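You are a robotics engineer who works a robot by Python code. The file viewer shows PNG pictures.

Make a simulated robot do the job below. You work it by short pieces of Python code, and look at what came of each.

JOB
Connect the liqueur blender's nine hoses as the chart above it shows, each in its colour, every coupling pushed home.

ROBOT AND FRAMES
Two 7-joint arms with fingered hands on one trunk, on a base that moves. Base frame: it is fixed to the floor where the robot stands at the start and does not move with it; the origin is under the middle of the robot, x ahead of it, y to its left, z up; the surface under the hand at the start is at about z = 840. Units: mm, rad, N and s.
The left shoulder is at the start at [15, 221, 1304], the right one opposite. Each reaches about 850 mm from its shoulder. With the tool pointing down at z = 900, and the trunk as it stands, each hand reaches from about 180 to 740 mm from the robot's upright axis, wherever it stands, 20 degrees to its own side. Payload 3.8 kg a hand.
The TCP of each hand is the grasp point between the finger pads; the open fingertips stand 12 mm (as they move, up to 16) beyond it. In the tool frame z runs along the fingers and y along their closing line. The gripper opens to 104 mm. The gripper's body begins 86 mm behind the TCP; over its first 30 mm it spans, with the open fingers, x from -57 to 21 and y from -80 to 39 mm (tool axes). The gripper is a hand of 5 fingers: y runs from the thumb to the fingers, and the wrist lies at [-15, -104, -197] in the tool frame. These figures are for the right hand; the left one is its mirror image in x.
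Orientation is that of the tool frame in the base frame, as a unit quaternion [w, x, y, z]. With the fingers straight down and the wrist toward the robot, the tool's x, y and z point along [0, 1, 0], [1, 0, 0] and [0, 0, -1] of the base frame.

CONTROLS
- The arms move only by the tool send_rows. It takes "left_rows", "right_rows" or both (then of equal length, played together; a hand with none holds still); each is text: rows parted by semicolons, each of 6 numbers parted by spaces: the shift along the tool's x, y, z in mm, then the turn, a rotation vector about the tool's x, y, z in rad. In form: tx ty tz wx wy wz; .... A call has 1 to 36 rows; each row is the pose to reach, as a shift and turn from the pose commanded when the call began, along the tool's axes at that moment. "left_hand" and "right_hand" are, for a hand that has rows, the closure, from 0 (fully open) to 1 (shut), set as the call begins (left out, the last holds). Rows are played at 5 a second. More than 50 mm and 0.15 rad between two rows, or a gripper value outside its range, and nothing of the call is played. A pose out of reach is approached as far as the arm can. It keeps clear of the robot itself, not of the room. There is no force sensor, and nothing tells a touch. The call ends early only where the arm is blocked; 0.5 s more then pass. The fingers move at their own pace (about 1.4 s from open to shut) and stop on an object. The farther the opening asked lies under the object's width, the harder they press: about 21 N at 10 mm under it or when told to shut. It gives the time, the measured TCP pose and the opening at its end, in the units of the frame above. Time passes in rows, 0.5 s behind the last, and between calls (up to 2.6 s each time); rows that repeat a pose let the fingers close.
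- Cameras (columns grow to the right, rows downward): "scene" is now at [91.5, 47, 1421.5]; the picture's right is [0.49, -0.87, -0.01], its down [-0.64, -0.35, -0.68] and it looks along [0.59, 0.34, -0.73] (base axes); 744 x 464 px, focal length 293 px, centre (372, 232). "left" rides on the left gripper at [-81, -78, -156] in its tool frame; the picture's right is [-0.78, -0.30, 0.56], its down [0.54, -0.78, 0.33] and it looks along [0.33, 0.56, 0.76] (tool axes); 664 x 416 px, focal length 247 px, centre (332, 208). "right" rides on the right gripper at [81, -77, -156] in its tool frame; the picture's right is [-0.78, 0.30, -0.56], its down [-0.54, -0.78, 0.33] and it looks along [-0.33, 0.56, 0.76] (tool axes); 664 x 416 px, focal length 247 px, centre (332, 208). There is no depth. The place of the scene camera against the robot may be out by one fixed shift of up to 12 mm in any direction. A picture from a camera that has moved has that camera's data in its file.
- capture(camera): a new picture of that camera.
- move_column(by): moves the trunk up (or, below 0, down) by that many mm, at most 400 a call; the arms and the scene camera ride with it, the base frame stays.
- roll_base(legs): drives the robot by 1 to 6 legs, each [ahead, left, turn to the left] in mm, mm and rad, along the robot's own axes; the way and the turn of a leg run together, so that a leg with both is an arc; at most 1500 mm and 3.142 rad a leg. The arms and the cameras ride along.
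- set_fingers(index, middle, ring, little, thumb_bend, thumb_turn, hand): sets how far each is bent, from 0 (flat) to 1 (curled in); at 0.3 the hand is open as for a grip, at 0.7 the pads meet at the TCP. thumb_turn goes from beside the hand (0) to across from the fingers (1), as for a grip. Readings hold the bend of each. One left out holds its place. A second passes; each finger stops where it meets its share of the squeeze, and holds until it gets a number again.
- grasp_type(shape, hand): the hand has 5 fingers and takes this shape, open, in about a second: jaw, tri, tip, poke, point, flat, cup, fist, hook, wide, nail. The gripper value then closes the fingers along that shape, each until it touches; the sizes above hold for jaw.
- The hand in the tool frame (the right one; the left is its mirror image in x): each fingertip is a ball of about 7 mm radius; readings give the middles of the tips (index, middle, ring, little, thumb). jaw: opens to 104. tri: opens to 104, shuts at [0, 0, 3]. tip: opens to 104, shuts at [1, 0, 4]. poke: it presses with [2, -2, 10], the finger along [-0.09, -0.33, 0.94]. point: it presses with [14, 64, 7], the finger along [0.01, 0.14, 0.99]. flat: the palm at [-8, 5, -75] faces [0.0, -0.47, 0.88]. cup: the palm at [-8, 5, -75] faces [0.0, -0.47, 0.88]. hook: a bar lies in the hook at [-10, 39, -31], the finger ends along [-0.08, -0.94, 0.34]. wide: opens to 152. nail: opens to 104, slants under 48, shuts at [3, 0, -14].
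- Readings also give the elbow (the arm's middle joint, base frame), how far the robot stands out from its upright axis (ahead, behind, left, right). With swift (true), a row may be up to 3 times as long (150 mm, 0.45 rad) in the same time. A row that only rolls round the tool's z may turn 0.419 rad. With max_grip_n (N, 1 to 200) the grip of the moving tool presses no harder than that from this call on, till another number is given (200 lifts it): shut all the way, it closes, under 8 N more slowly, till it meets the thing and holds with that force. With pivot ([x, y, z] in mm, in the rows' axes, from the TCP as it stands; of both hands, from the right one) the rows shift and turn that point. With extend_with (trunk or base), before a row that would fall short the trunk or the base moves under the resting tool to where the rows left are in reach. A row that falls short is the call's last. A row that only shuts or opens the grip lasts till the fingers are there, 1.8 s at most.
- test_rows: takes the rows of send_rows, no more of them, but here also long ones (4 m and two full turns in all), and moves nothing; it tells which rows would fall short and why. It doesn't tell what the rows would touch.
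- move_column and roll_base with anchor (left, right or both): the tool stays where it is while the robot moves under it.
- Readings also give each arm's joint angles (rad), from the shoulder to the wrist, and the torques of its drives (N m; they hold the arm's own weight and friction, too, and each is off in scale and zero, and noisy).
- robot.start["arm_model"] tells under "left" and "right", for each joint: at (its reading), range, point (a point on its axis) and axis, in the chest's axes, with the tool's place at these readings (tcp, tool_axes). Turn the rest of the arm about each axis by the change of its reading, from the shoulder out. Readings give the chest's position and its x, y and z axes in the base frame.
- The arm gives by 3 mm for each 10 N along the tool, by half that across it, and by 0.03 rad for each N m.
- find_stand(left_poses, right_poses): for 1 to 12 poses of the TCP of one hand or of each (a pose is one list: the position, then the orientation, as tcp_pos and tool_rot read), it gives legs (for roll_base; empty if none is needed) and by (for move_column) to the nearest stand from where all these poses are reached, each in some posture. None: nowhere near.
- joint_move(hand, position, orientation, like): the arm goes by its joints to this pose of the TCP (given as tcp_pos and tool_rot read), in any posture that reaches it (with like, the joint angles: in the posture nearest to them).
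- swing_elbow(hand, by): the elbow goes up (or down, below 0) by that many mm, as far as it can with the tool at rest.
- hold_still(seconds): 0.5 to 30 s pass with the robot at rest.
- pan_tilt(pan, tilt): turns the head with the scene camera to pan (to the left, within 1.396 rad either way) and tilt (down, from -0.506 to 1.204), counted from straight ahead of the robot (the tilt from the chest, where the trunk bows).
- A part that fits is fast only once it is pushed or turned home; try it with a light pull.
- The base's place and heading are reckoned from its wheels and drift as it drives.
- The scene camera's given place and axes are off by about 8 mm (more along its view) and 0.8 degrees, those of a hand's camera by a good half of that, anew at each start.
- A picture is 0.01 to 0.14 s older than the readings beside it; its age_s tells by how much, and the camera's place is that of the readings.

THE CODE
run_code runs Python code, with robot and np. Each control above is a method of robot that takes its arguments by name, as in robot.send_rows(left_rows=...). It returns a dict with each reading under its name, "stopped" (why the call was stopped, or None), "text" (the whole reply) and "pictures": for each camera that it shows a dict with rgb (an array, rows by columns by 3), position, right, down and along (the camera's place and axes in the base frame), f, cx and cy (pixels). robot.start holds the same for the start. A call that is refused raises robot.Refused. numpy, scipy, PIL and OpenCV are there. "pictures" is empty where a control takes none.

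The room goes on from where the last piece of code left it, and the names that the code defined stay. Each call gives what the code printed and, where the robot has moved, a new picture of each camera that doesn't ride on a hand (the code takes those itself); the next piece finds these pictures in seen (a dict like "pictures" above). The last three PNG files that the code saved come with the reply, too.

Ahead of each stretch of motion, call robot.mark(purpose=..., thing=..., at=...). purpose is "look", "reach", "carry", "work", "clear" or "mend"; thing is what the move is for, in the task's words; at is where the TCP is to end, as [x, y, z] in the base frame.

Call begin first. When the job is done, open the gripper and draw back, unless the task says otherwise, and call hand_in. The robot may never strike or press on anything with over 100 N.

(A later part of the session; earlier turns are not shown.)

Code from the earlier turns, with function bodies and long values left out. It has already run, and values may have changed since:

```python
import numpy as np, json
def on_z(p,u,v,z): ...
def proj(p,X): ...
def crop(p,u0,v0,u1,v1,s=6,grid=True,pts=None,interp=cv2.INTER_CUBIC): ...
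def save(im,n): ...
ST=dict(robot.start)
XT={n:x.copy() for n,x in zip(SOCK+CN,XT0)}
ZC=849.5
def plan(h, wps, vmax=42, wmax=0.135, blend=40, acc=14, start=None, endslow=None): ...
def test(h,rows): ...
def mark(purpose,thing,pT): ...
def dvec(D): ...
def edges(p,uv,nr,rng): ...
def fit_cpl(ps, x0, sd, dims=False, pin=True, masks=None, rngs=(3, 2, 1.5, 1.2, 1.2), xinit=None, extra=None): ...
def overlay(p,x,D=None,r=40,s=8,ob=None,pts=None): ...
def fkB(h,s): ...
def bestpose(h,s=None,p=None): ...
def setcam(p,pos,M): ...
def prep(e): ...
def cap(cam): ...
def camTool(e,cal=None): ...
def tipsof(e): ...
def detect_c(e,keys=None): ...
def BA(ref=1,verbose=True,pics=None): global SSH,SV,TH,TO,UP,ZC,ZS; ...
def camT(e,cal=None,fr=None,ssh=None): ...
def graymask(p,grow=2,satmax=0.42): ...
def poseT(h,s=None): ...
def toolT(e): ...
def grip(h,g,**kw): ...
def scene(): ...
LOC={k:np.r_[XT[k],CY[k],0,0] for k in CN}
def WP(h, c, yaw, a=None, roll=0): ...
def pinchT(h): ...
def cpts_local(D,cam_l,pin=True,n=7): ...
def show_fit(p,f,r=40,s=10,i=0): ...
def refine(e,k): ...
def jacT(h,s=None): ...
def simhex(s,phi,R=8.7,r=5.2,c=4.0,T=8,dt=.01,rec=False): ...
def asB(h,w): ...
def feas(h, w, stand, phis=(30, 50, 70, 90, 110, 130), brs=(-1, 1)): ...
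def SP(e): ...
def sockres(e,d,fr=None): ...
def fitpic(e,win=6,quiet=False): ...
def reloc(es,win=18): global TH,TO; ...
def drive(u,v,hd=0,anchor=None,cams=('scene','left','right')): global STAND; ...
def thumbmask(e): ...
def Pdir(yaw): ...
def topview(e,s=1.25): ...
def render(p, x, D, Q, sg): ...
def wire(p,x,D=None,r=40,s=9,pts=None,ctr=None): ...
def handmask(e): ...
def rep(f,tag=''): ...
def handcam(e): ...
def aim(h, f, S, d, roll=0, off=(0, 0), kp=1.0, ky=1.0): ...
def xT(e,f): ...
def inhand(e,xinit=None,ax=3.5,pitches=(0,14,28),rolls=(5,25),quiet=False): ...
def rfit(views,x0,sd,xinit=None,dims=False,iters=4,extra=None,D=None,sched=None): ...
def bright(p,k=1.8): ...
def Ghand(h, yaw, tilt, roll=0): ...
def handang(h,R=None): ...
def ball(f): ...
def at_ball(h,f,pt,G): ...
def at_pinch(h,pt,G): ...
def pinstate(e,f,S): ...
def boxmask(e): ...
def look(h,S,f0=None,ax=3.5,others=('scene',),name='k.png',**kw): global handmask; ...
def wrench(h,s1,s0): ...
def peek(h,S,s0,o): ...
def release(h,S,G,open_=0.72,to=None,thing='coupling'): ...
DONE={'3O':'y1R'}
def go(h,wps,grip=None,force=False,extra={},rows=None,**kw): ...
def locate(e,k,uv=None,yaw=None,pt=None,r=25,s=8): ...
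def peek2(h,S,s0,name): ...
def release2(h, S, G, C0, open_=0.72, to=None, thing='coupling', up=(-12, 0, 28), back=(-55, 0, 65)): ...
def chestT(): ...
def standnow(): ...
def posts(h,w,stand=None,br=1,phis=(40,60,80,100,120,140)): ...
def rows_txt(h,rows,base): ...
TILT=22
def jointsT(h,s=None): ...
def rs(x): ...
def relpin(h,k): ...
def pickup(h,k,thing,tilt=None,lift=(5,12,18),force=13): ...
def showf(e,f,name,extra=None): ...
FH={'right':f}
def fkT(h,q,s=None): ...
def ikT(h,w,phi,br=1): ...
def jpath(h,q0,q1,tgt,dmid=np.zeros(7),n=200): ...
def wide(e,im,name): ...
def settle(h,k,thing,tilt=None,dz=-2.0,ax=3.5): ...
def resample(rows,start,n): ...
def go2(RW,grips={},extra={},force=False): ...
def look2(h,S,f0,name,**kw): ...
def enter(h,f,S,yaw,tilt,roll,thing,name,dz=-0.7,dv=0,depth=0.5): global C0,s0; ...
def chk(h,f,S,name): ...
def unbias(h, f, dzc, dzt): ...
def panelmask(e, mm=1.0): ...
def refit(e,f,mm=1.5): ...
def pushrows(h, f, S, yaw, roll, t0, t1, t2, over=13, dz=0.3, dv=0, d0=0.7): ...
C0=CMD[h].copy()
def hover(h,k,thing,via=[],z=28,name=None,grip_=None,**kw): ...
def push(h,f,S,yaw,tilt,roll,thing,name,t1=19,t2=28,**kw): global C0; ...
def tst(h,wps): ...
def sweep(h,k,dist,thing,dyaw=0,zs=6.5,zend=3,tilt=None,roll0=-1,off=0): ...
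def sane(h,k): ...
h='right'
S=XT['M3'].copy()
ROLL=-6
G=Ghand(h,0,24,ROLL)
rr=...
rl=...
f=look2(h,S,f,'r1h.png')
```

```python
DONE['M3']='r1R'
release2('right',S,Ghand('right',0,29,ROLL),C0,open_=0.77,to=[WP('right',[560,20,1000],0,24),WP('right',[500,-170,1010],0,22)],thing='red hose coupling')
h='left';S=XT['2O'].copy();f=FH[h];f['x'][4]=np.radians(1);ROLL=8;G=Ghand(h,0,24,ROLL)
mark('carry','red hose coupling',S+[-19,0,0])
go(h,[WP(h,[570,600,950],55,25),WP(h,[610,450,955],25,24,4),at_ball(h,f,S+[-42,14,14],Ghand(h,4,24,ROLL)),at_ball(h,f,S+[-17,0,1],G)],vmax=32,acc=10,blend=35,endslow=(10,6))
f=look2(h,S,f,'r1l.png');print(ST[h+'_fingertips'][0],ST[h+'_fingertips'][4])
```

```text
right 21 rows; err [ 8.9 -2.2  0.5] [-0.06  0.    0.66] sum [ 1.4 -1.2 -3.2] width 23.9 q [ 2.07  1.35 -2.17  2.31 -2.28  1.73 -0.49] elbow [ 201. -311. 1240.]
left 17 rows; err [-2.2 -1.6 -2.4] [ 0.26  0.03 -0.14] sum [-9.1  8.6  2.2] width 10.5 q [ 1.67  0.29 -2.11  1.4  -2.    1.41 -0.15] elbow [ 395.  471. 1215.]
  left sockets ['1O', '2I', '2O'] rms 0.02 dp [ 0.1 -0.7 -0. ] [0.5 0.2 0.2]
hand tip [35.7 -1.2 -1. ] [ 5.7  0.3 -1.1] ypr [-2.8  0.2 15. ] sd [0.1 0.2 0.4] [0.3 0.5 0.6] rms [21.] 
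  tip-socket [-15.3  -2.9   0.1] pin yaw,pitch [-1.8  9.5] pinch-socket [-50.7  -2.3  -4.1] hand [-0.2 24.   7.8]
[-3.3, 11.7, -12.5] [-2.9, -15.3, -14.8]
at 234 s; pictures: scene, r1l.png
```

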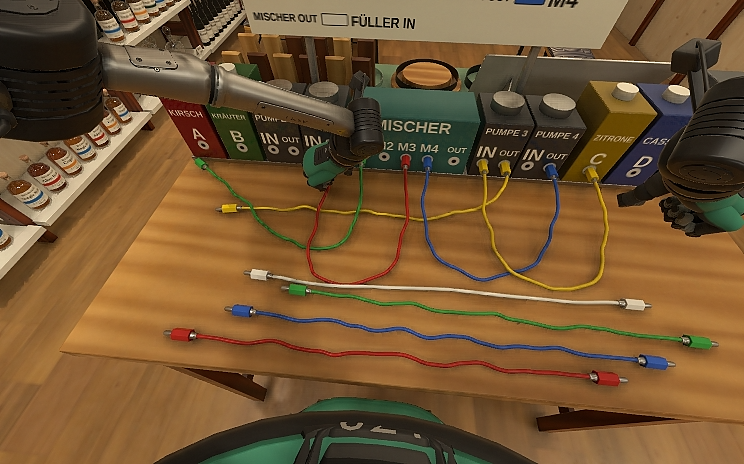

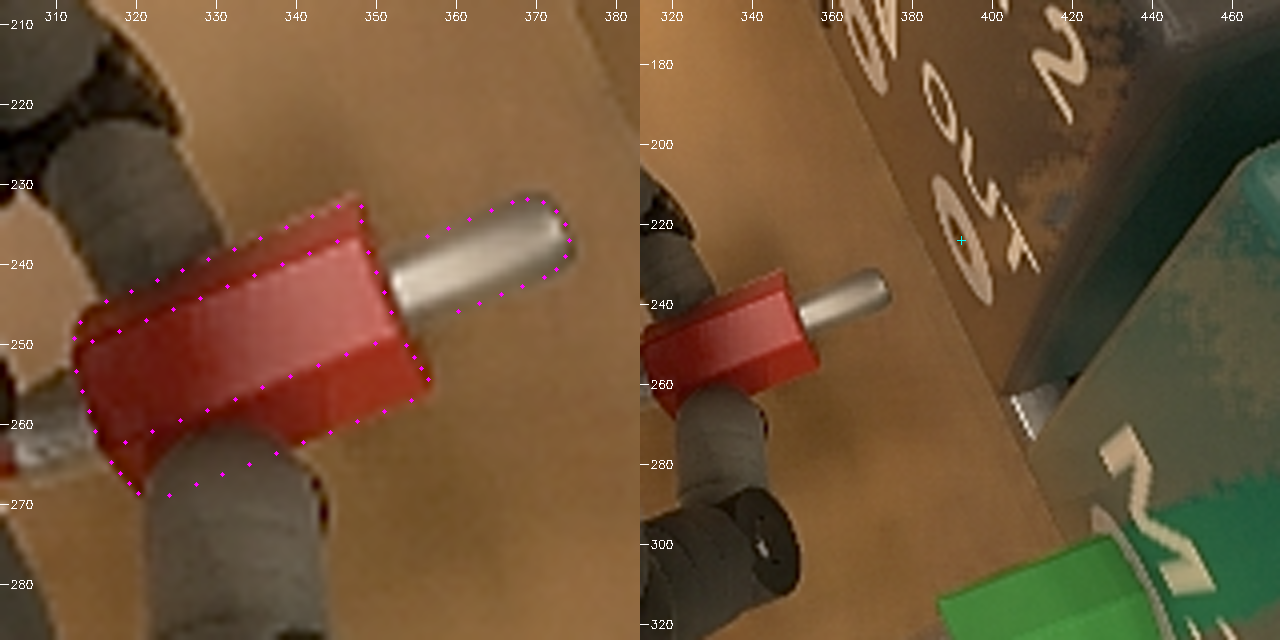

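```python
e=enter(h,f,S,1.5,24,ROLL,'red hose coupling','r1m.png',dz=0.5,depth=1.2)
```

```text
left 6 rows; err [-1.   0.1  0.6] [-0.23  0.29  0.05] sum [-10.1   8.7   2.8] width 10.4 q [ 1.65  0.26 -2.09  1.28 -1.97  1.4  -0.21] elbow [ 397.  461. 1210.]
  tip-socket [ 3.5 -0.4  0.4] pin yaw,pitch [0.1 9.2] pinch-socket [-31.9  -0.9  -3.6] hand [ 1.6 23.7  8.3]
[ 2.5 -0.5  0.8] [-3.3, 11.7, -12.5] [-2.9, -15.3, -14.8]
at 236 s; pictures: scene, r1m.png
```

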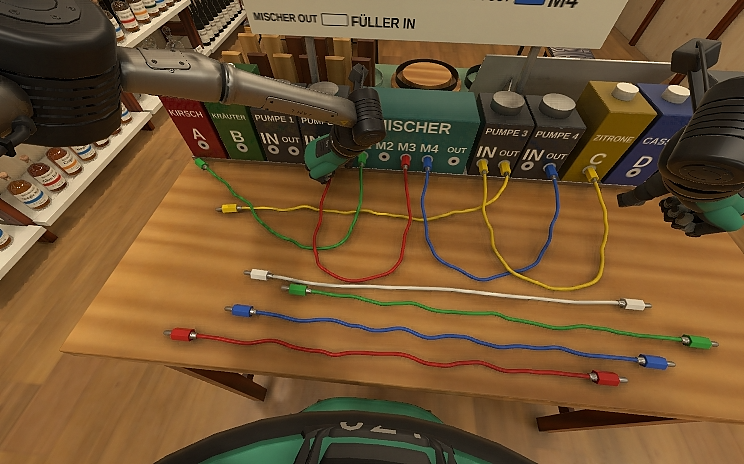

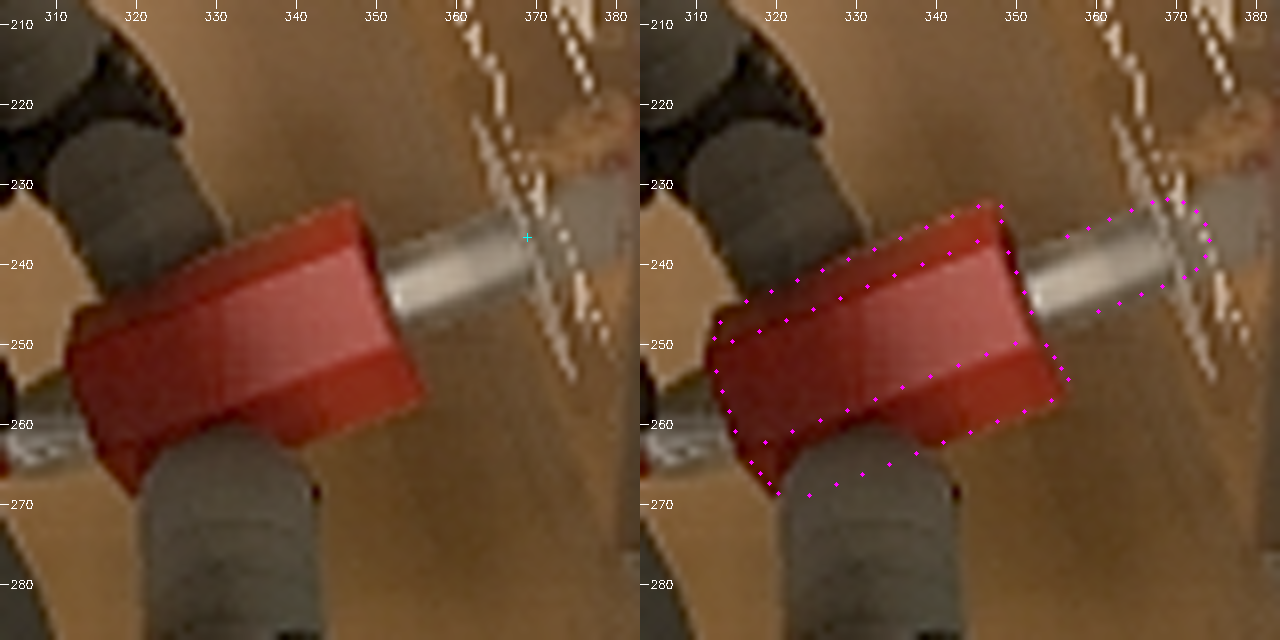

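```python
e=push(h,f,S,1,24,ROLL,'red hose coupling','r1n.png',t1=20,t2=28,dz=0.5)
es=fitpic(cap('scene'),quiet=True);im1=locate(es,'y1L',pt=(562,522),yaw=95,r=30,s=10);save(im1,'y1a.png');save(topview(es),'y1b.png')
```

```text
left 9 rows; err [-8.  -0.1  0.2] [0.11 0.06 0.2 ] sum [-18.1   8.6   3. ] width 9.8 q [ 1.64  0.23 -2.09  1.24 -2.03  1.38 -0.18] elbow [ 400.  453. 1206.]
pinch-socket [-14.9  -1.2   0.9] force [22.3  0.9  1.1] w 9.8 [-3.3, 11.7, -12.5] [0.5, -13.2, -16.9]
y1L [559.6 516.6 849.1] yaw 98.1 moved [-11.7 145.6] rms [17.6]
at 238 s; pictures: scene, r1n.png, y1a.png, y1b.png
```

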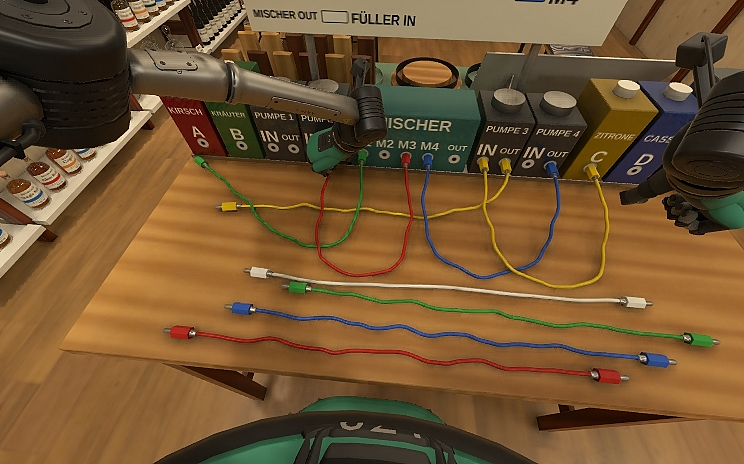

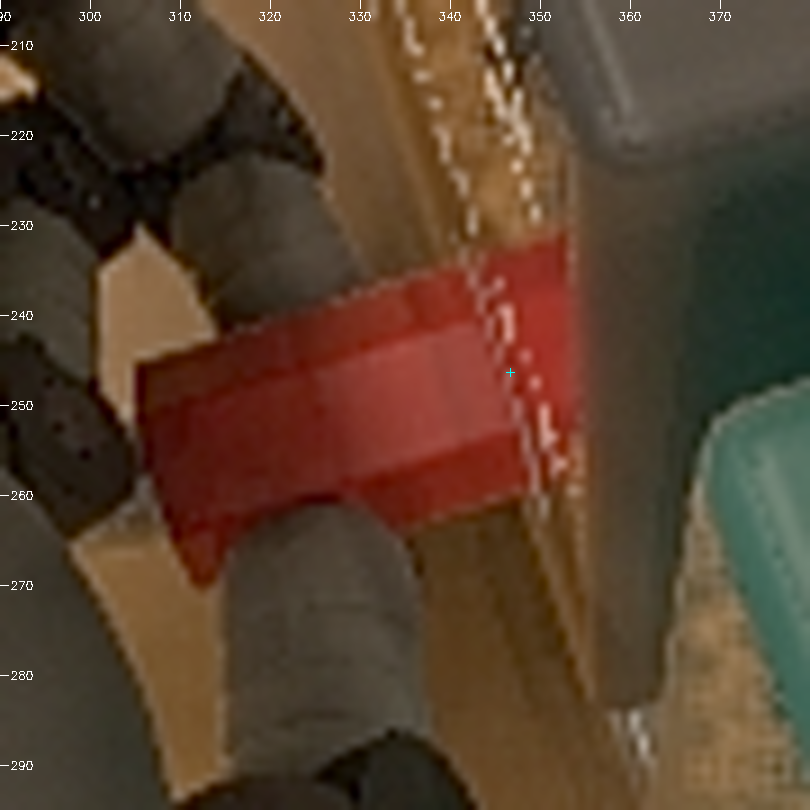

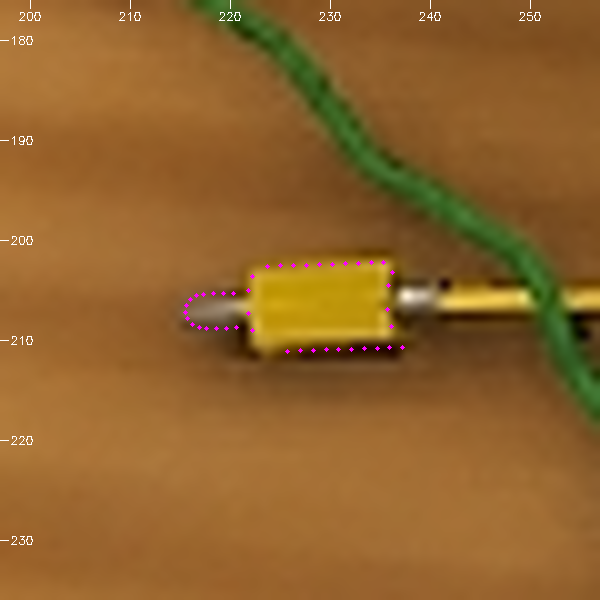

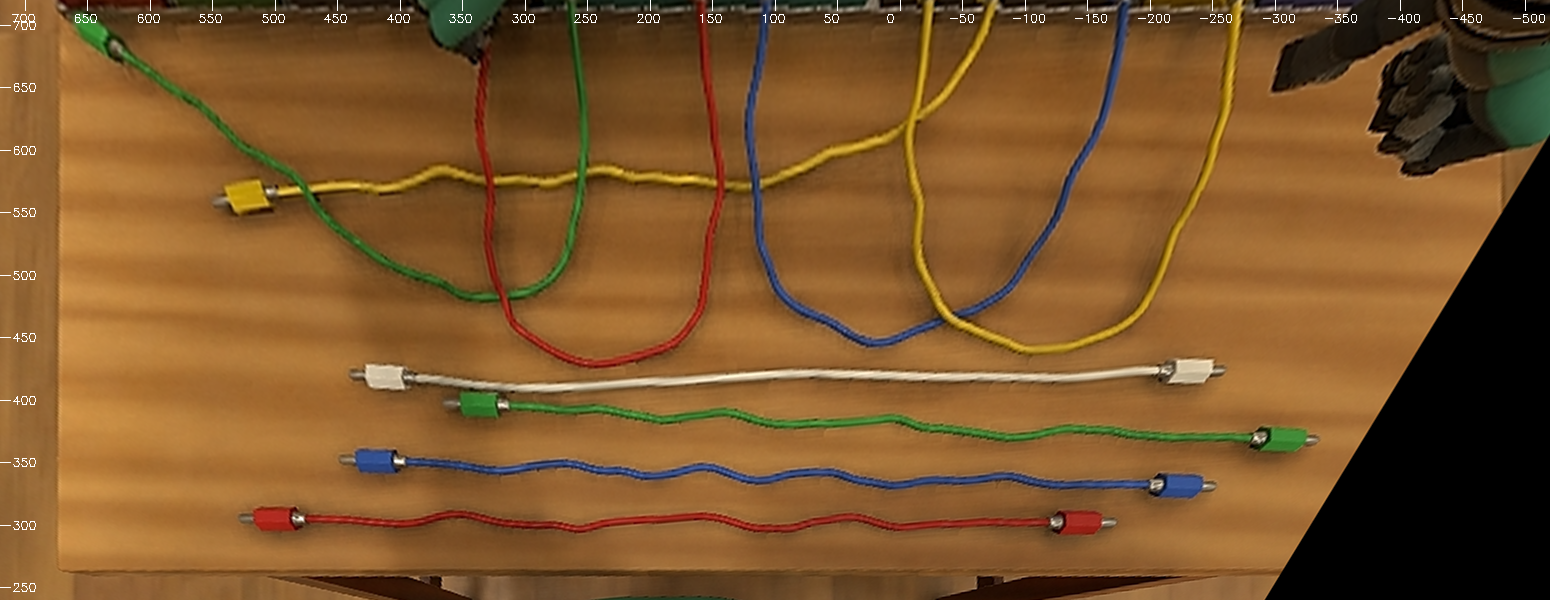

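```python
DONE['2O']='r1L';k='y1L'
c=LOC[k][:3].copy();yw=np.degrees(LOC[k][3]);pk=c-4.5*Pdir(yw)
release2('left',S,Ghand('left',1,28,ROLL),C0,to=[WP(h,[585,440,965],45,24,8),WP(h,pk+[0,-4,65],yw-12,TILT,9),WP(h,pk+[0,0,28],yw-6,TILT,9)],thing='red hose coupling')
e=fitpic(cap(h),quiet=True);im=locate(e,k,r=40,s=8);relpin(h,k);wide(e,im,'y1c.png')
def drum(h):
    P,R=poseT(h);w=P+R@[15 if h=='left' else -15,-104,-197];a=jointsT(h)[5][1];b=np.cross(a,[0,0,1]);b/=np.linalg.norm(b);c_=np.cross(a,b)
    ring=np.array([w+a*l+26*(b*np.cos(t)+c_*np.sin(t)) for l in(-42,42) for t in np.arange(0,6.28,.2)]);print('wrist',w.round(),'drum foremost',ring[ring[:,0].argmax()].round(),'lowest',ring[ring[:,2].argmin()].round())
drum(h)
```

```text
left 22 rows; err [10.   1.7  0.4] [ 0.09 -0.01 -0.09] sum [-8.1 10.3  3.4] width 29.3 q [ 1.54  0.6  -1.92  1.12 -1.48  1.76  0.7 ] elbow [ 364.  553. 1182.]
y1L [560.7 517.1 849.1] yaw 99.6 moved [1.2 0.5] rms [15.]
coupling from pinch: ahead 3.8 left 1.3 up -28.4; yaw diff 7.6
wrist [ 642.  431. 1054.] drum foremost [ 685.  455. 1054.] lowest [ 620.  395. 1027.]
at 243 s; pictures: scene, y1c.png
```

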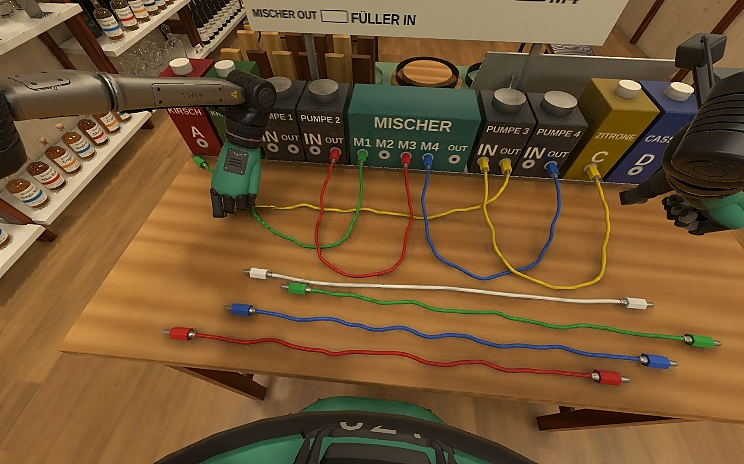

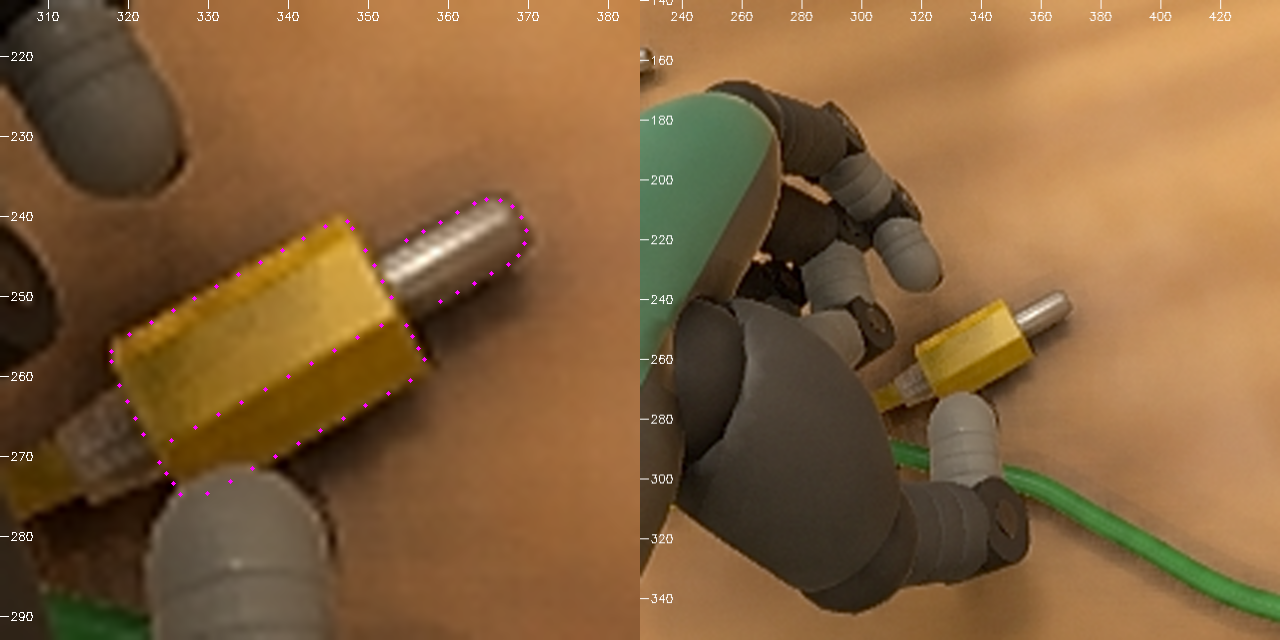

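```python
e,im=sweep(h,k,-36,'yellow hose coupling',7,zs=5.5,roll0=9,off=1);wide(e,im,'y1d.png');drum(h)
if sane(h,k) and np.degrees(LOC[k][3])<113:
    settle(h,k,'yellow hose coupling',ax=5.5);drum(h)
    e,f=pickup(h,k,'yellow hose coupling');showf(e,f,'y1e.png');FH[h]=f
```

```text
left 14 rows; err [0.5 2.1 0.2] [ 0.05 -0.42 -0.29] sum [-7.6 12.4  3.6] width 28.9 q [ 1.43  0.55 -1.88  0.92 -1.32  1.86  0.78] elbow [ 364.  540. 1154.]
y1L [528.3 512.  849.1] yaw 113.6 moved [-32.4  -5.1] rms [16.2]
coupling from pinch: ahead 2.8 left -2.0 up -2.7; yaw diff 7.3
wrist [ 652.  456. 1013.] drum foremost [ 689.  488. 1010.] lowest [663. 493. 982.]
at 246 s; pictures: scene, y1d.png
```

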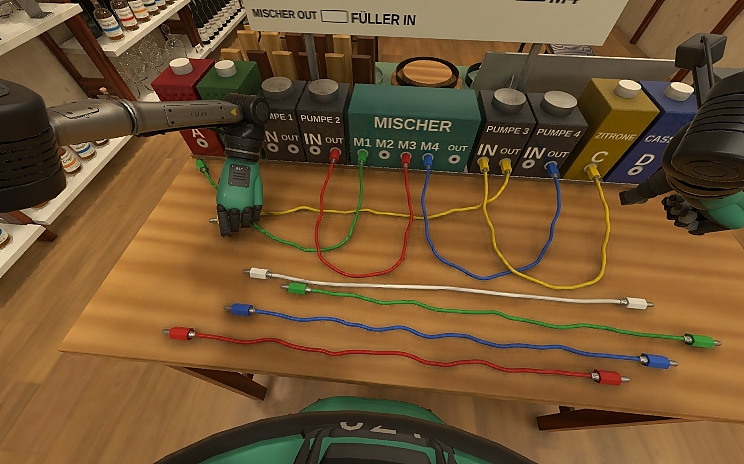

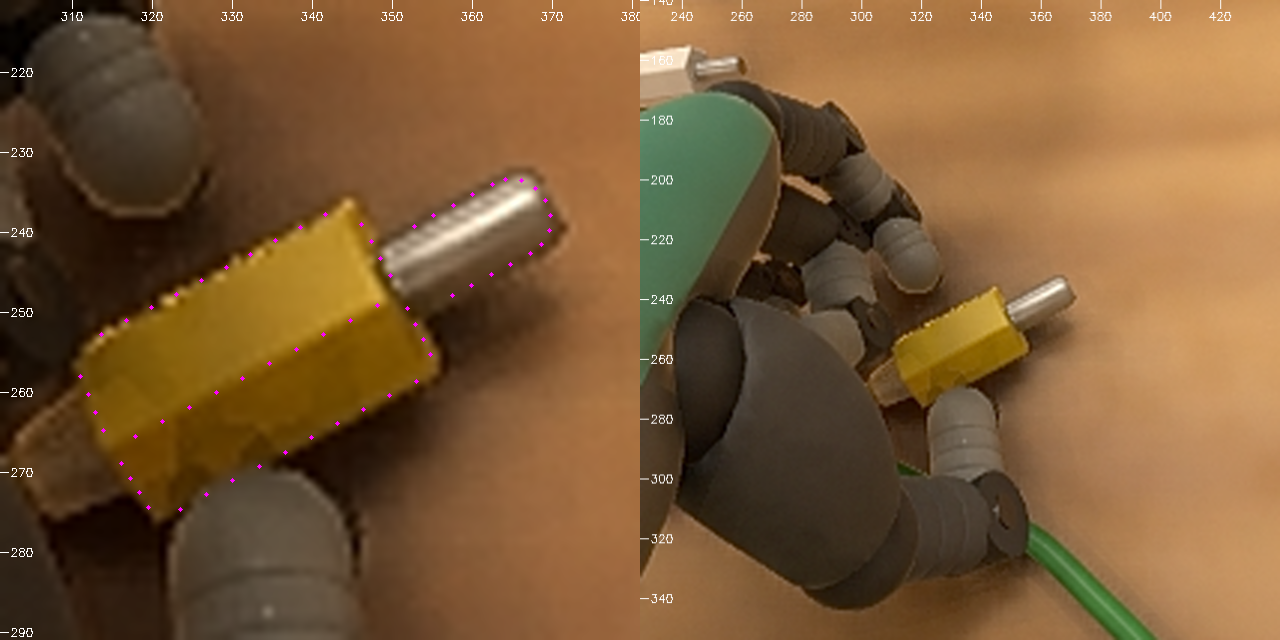

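```python
p=camT(e);c=LOC[k][:3];yw=np.degrees(LOC[k][3])
for uv in[(314,296),(358,318),(375,335),(391,350)]:
    for z in(845,851):
        d=on_z(p,*uv,z)-c;print(uv,z,'ahead %.0f thumbside %.0f'%(d@Pdir(yw),-d@Pdir(yw+90)),on_z(p,*uv,z).round())
print(ST['left_fingertips'])
save(crop(bright(p,1.4),280,230,440,390,6),'y1f.png')
```

```text
(314, 296) 845 ahead -24 thumbside 18 [555. 497. 845.]
(314, 296) 851 ahead -23 thumbside 20 [556. 499. 851.]
(358, 318) 845 ahead -3 thumbside 44 [570. 527. 845.]
(358, 318) 851 ahead -3 thumbside 45 [571. 527. 851.]
(375, 335) 845 ahead 1 thumbside 57 [580. 536. 845.]
(375, 335) 851 ahead 2 thumbside 58 [581. 537. 851.]
(391, 350) 845 ahead 6 thumbside 68 [588. 545. 845.]
(391, 350) 851 ahead 6 thumbside 68 [589. 545. 851.]
[[-1.7, 22.1, -14.5], [8.8, -3.2, -48.5], [25.3, -6.4, -55.5], [36.4, -8.1, -62.6], [-1.9, -21.8, -15.5]]
at 246 s; pictures: y1f.png
```

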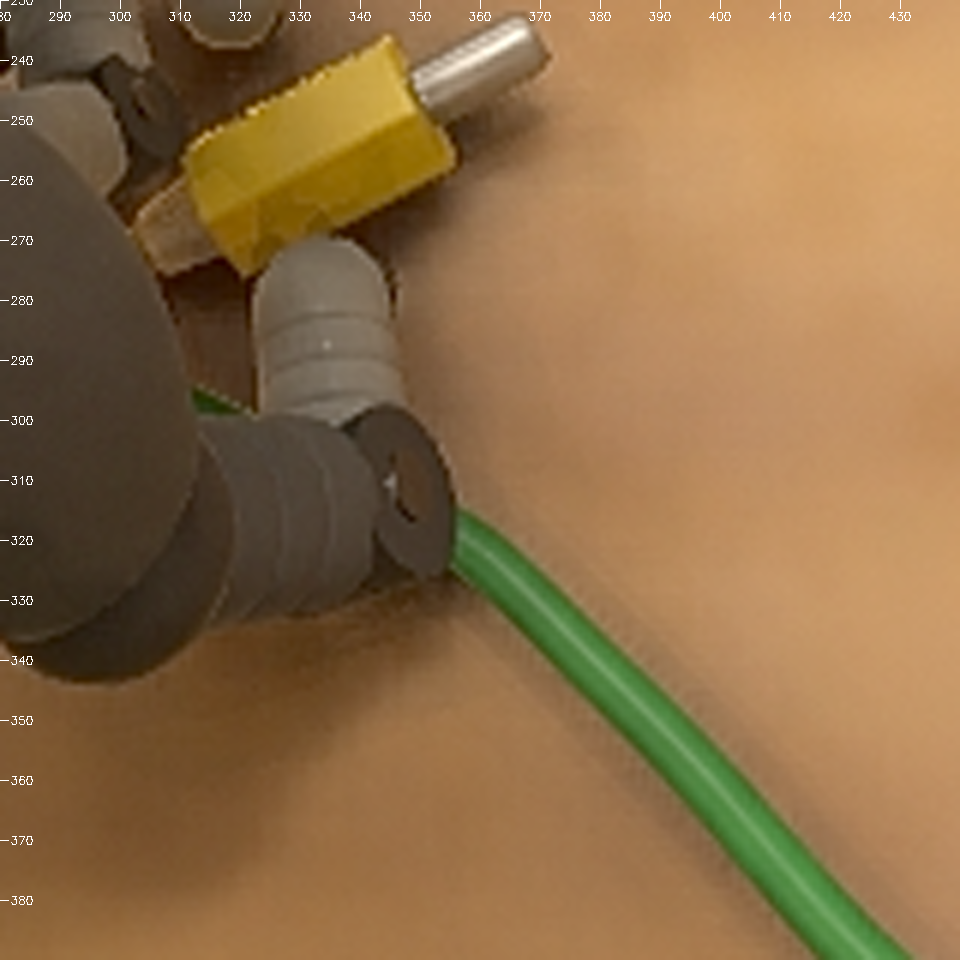

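```python
pk=c-5*Pdir(yw);mark('reach','yellow hose coupling',pk)
go(h,[WP(h,pk+[0,0,-1.8],111,TILT,2)],vmax=12,acc=5,wmax=.08);relpin(h,k);drum(h);print(ST['left_fingertips'][0],ST['left_fingertips'][4])
if pinchT(h)[2]<ZC+2:
    e,f=pickup(h,k,'yellow hose coupling',lift=(4,9,13));showf(e,f,'y1e.png');FH[h]=f
```

```text
left 3 rows; err [-1.7 -1.1  1.3] [0.1  0.02 0.27] sum [-9.3 11.3  4.9] width 29.9 q [ 1.42  0.56 -1.86  0.92 -1.3   1.82  0.86] elbow [ 366.  541. 1152.]
coupling from pinch: ahead 5.3 left -2.0 up 0.6; yaw diff 2.4
wrist [ 650.  462. 1014.] drum foremost [ 687.  494. 1010.] lowest [660. 498. 982.]
[-1.7, 22.1, -14.5] [-1.9, -21.8, -15.5]
width 13.2 tips [-4.4, 11.5, -13.8] [-2.7, -16.4, -15.2] [0.74, 0.96, 0.98, 0.99, 0.5, 1.0]
left 3 rows; err [-1.3  0.6 -0.8] [-0.01  0.23 -0.06] sum [-10.6  11.9   4.1] width 11.0 q [ 1.44  0.57 -1.86  0.95 -1.3   1.84  0.87] elbow [ 364.  547. 1159.]
 lifted: width 11.0 [-3.1, 11.9, -12.2] [-3.1, -15.7, -14.1]
   starts: [(13.6, 4, 67), (13.6, 4, 67), (13.8, 4, 7), (13.8, 4, 7), (13.8, 4, 7), (13.8, 4, 7)]
hand tip [36.2 -0.7  2.8] [6.3 0.1 0.9] ypr [-1.6  3.7 66.9] sd [0.1 0.3 0.5] [0.4 0.8 0.5] rms [13.7]
at 250 s; pictures: scene, y1e.png
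```

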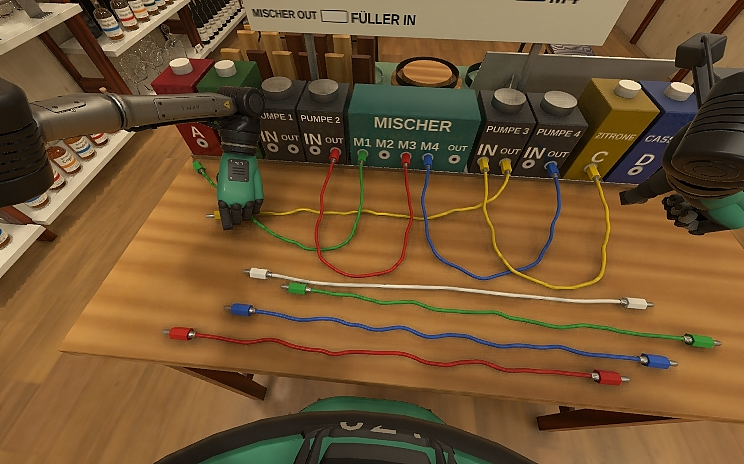

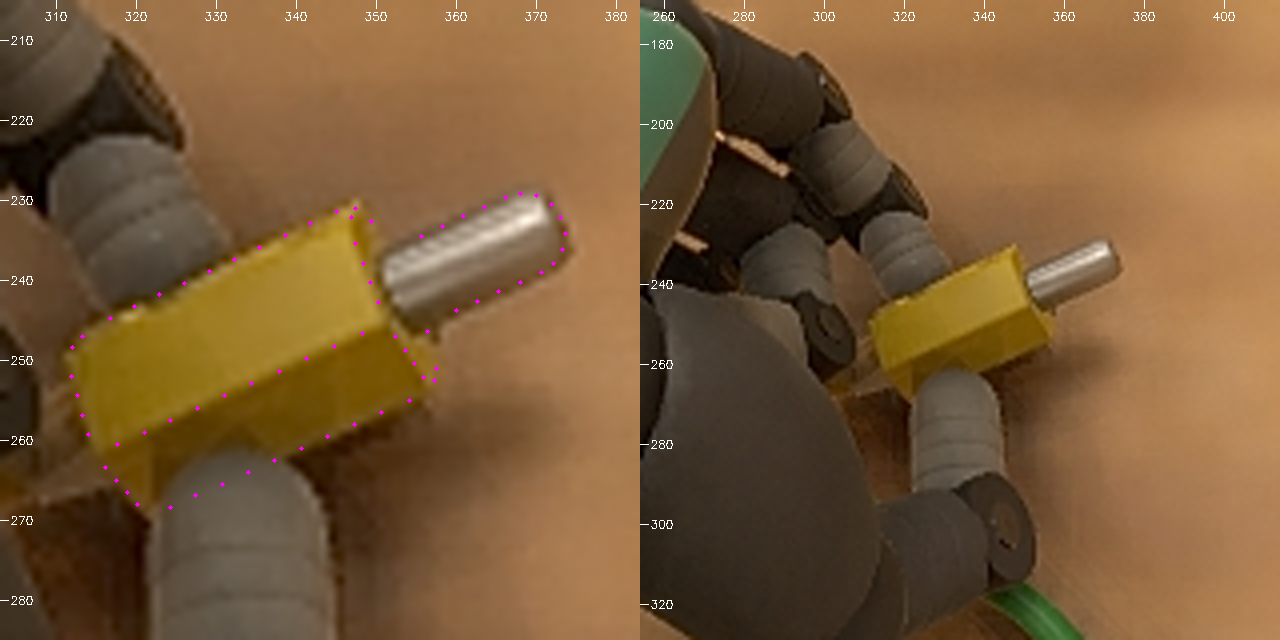

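```python
grip(h,1.0,max_grip_n=16)
mark('carry','yellow hose',[295,372,945])
wps=[WP(h,[475,486,878],112,TILT,0),WP(h,[405,455,915],114,25,0),WP(h,[345,415,940],112,27,0),WP(h,[295,372,945],106,27,0)]
rows=plan(h,wps,vmax=22,acc=7,blend=25);print(test(h,rows));posts(h,rows[-1])
go(h,None,rows=rows);print(ST['left_width'])
es=fitpic(cap('scene'),quiet=True);save(crop(bright(es['p'],1.1),160,130,600,400,3),'y1g.png')
```

```text
width 10.6 tips [-3.1, 11.9, -12.2] [-3.1, -15.7, -14.1] [0.74, 1.0, 1.0, 1.0, 0.5, 1.0]
(True, 'every row is in reach')
   40 (array([ 0.44,  0.54, -0.64,  2.2 , -1.53,  2.52,  2.  ]), 'm-0.52', 'd334', array([230., 537., 965.]))
   60 (array([ 0.74,  0.76, -0.95,  2.2 , -1.38,  2.23,  1.95]), 'm-0.22', 'd334', array([ 268.,  588., 1029.]))
   80 (array([ 1.18,  0.89, -1.41,  2.2 , -1.23,  1.95,  1.86]), 'm0.06', 'd334', array([ 302.,  612., 1110.]))
   100 (array([ 1.69,  0.86, -1.93,  2.2 , -1.08,  1.68,  1.74]), 'm0.31', 'd334', array([ 329.,  606., 1196.]))
   120 (array([ 2.07,  0.68, -2.33,  2.2 , -0.89,  1.43,  1.58]), 'm0.24', 'd334', array([ 345.,  571., 1278.]))
   140 (array([ 2.31,  0.43, -2.59,  2.2 , -0.64,  1.23,  1.36]), 'm-0.02', 'd334', array([ 348.,  510., 1346.]))
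left 16 rows; err [-0.4  0.2 -1.9] [-0.14 -0.09  0.09] sum [-11.   12.1   2.2] width 9.8 q [ 1.55  0.83 -1.86  2.15 -1.14  1.7   1.75] elbow [ 324.  608. 1190.]
9.8
at 254 s; pictures: scene, y1g.png
```

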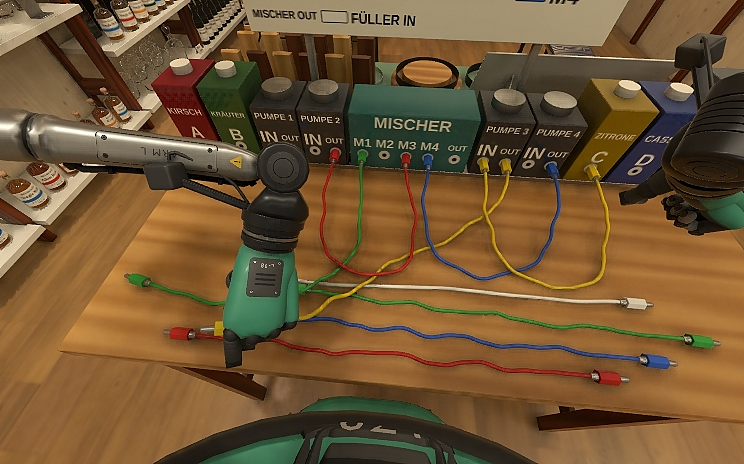

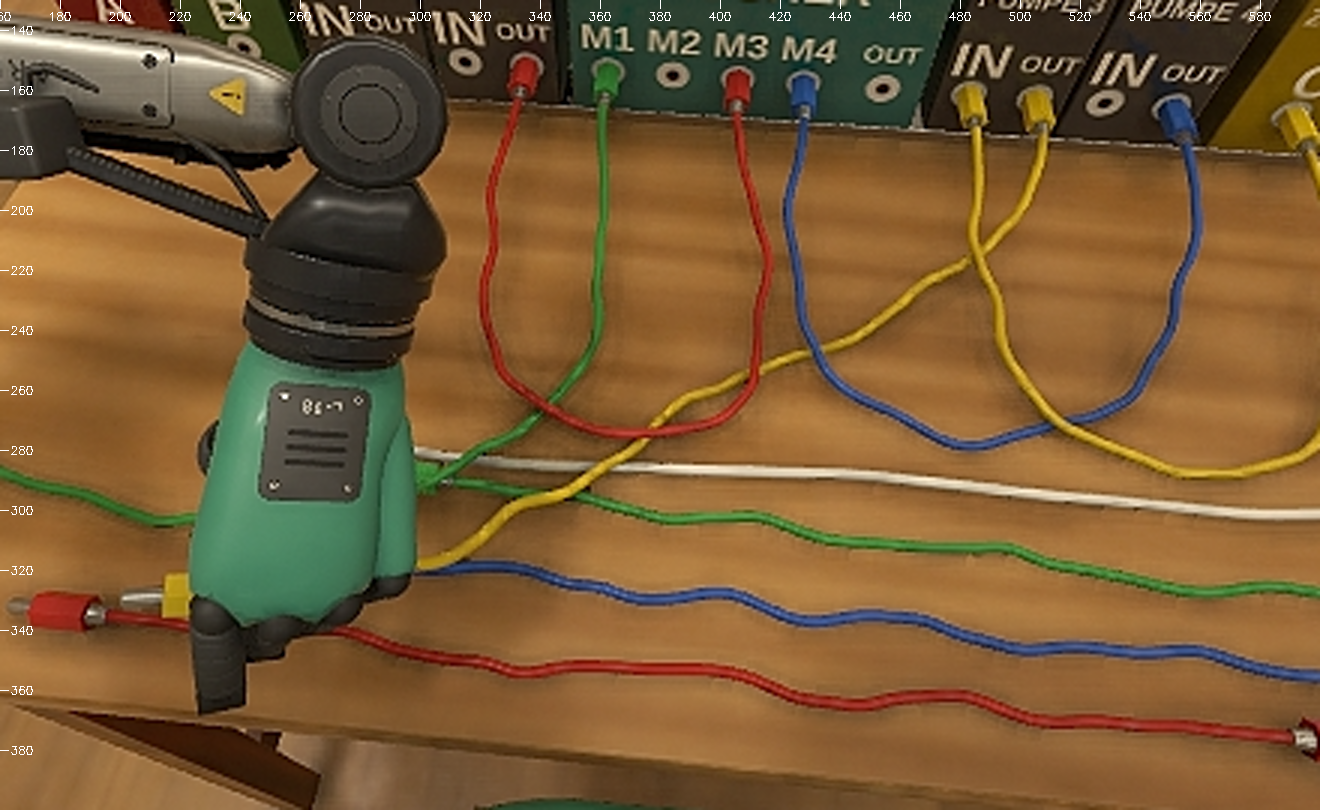

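```python
el=cap('left');er=cap('right');print(on_z(camT(es),138,280,ZC).round(),on_z(camT(es),215,304,845).round(),on_z(camT(es),310,287,855).round())
save(crop(bright(el['p'],1.2),0,0,664,416,2),'y1h.png');save(crop(bright(er['p'],1.2),0,0,664,416,2),'y1i.png')
```

```text
[385. 613. 849.] [357. 466. 845.] [397. 313. 855.]
at 254 s; pictures: y1h.png, y1i.png
```

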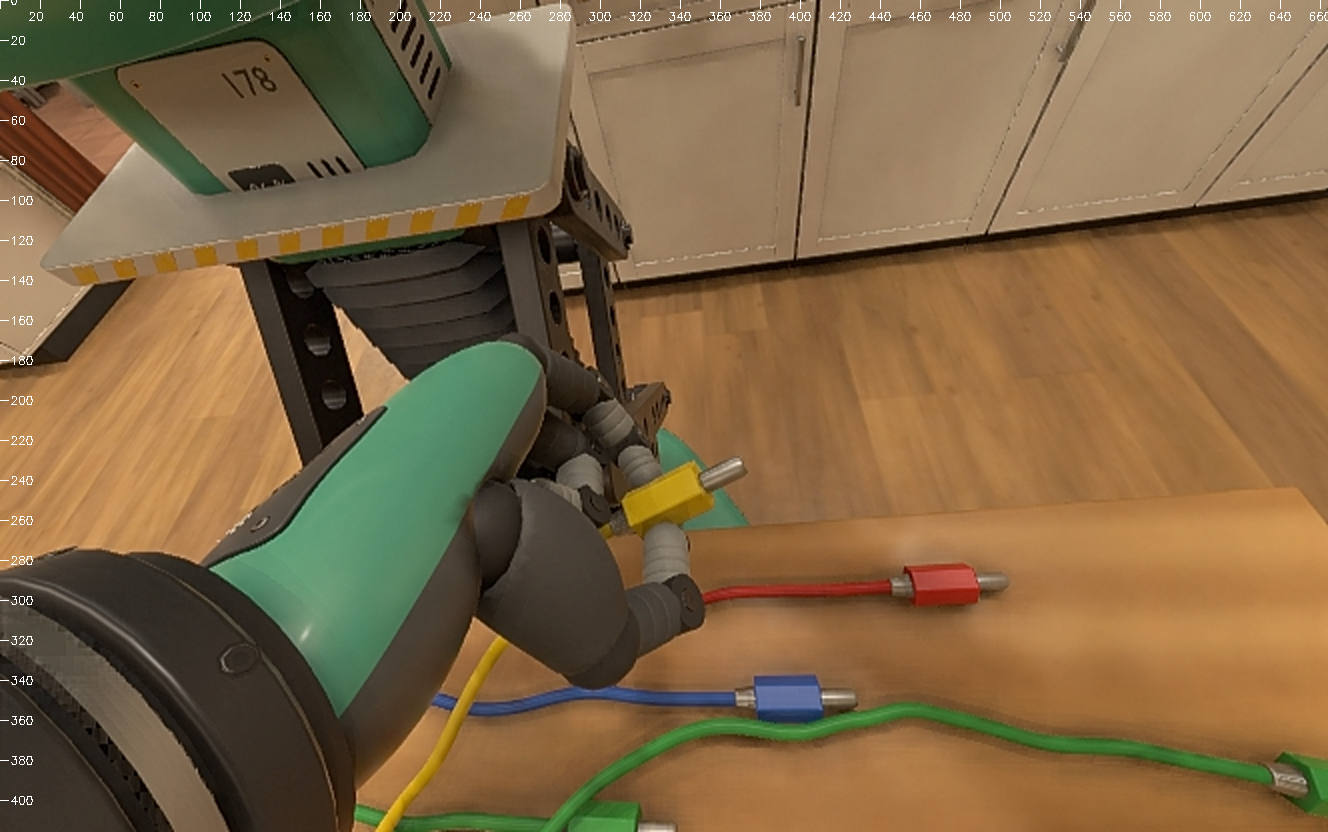

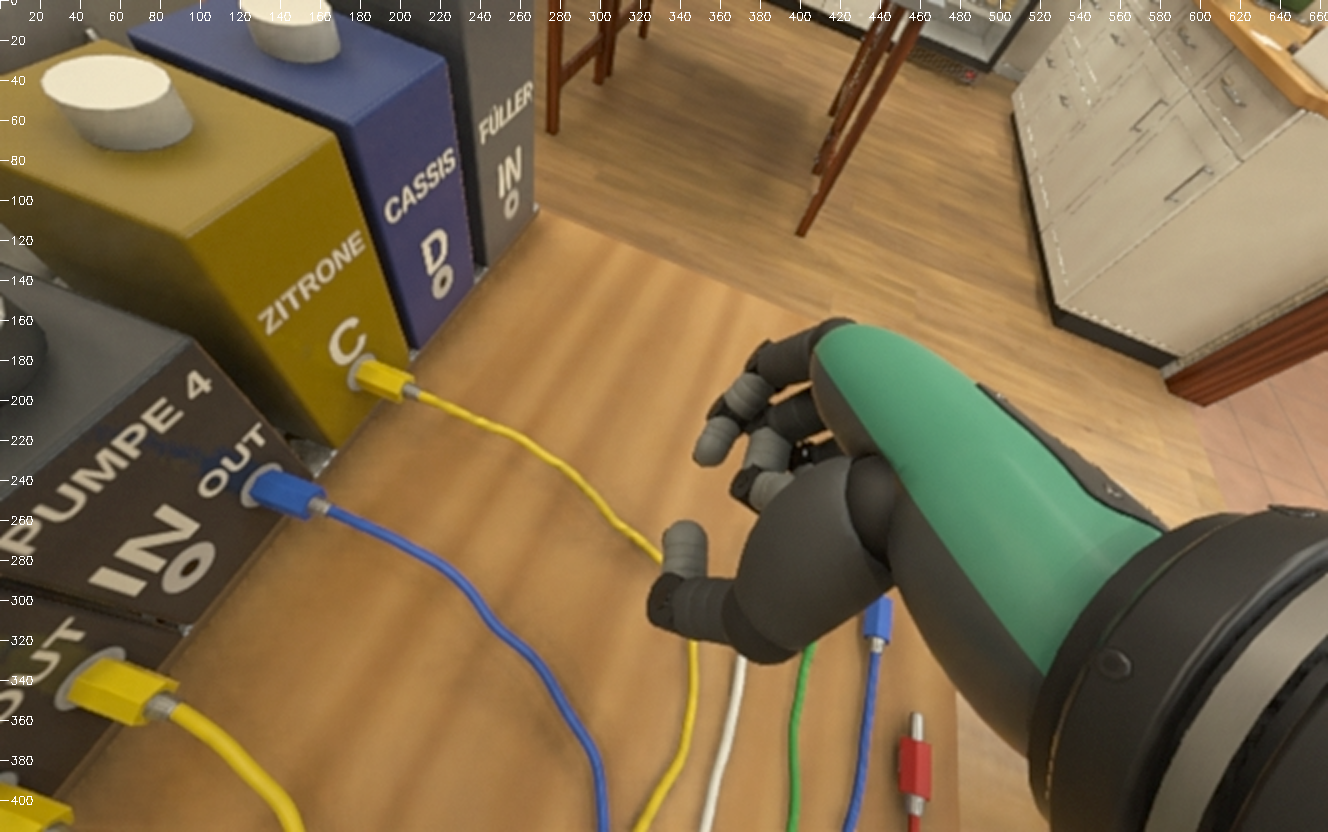

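```python
mark('carry','yellow hose',[300,285,1020])
wps=[WP(h,[292,335,1000],102,32,0),WP(h,[300,285,1020],92,33,0)]
rows=plan(h,wps,vmax=24,acc=8,blend=25);print(test(h,rows))
go(h,None,rows=rows);print(ST['left_width'])
es=fitpic(cap('scene'),quiet=True);save(crop(bright(es['p'],1.1),160,130,600,400,3),'y1j.png')
```

```text
(True, 'every row is in reach')
left 8 rows; err [-2.1  0.8  1.6] [0.16 0.02 0.06] sum [-13.1  12.9   3.8] width 9.7 q [ 1.73  0.39 -1.81  2.02 -0.88  1.8   1.85] elbow [ 392.  496. 1237.]
9.7
at 256 s; pictures: scene, y1j.png
```

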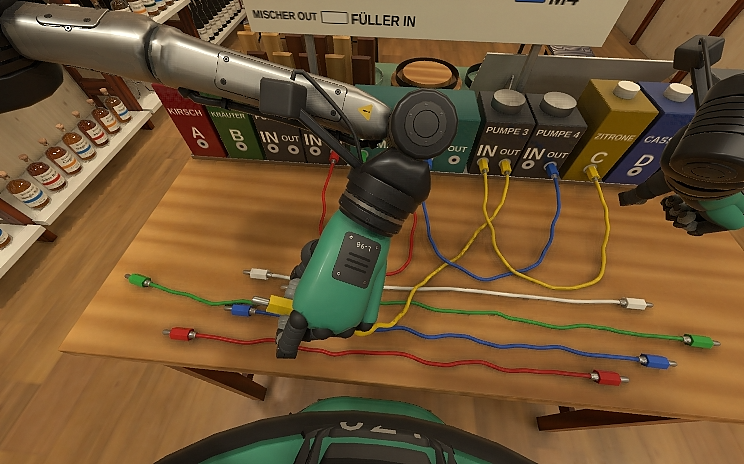

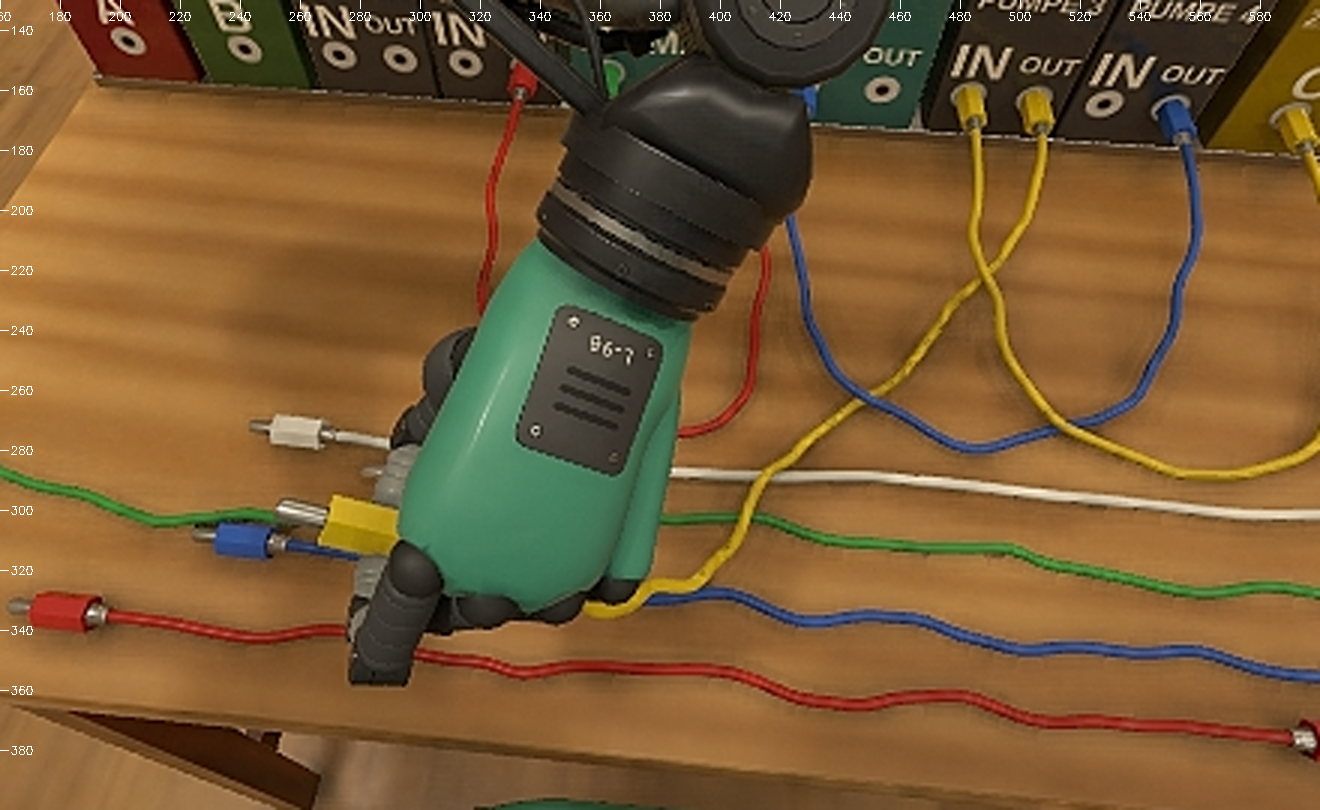

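```python
el=cap('left');P,R=toolT(el);ps=camT(es);T=np.array(ST['left_fingertips']);print(T)
save(crop(bright(es['p'],1.6),245,230,335,365,8,pts=proj(ps,P+T@R.T)),'k1.png')
save(crop(bright(el['p'],1.5),240,160,380,350,6,pts=proj(camTool(el),T)),'k2.png')
```

```text
[[ -3.1  11.9 -12.2]
 [  7.3  -1.4 -59.3]
 [ 25.6  -3.7 -66.6]
 [ 37.2  -6.2 -71.5]
 [ -3.1 -15.7 -14.1]]
at 256 s; pictures: k1.png, k2.png
```

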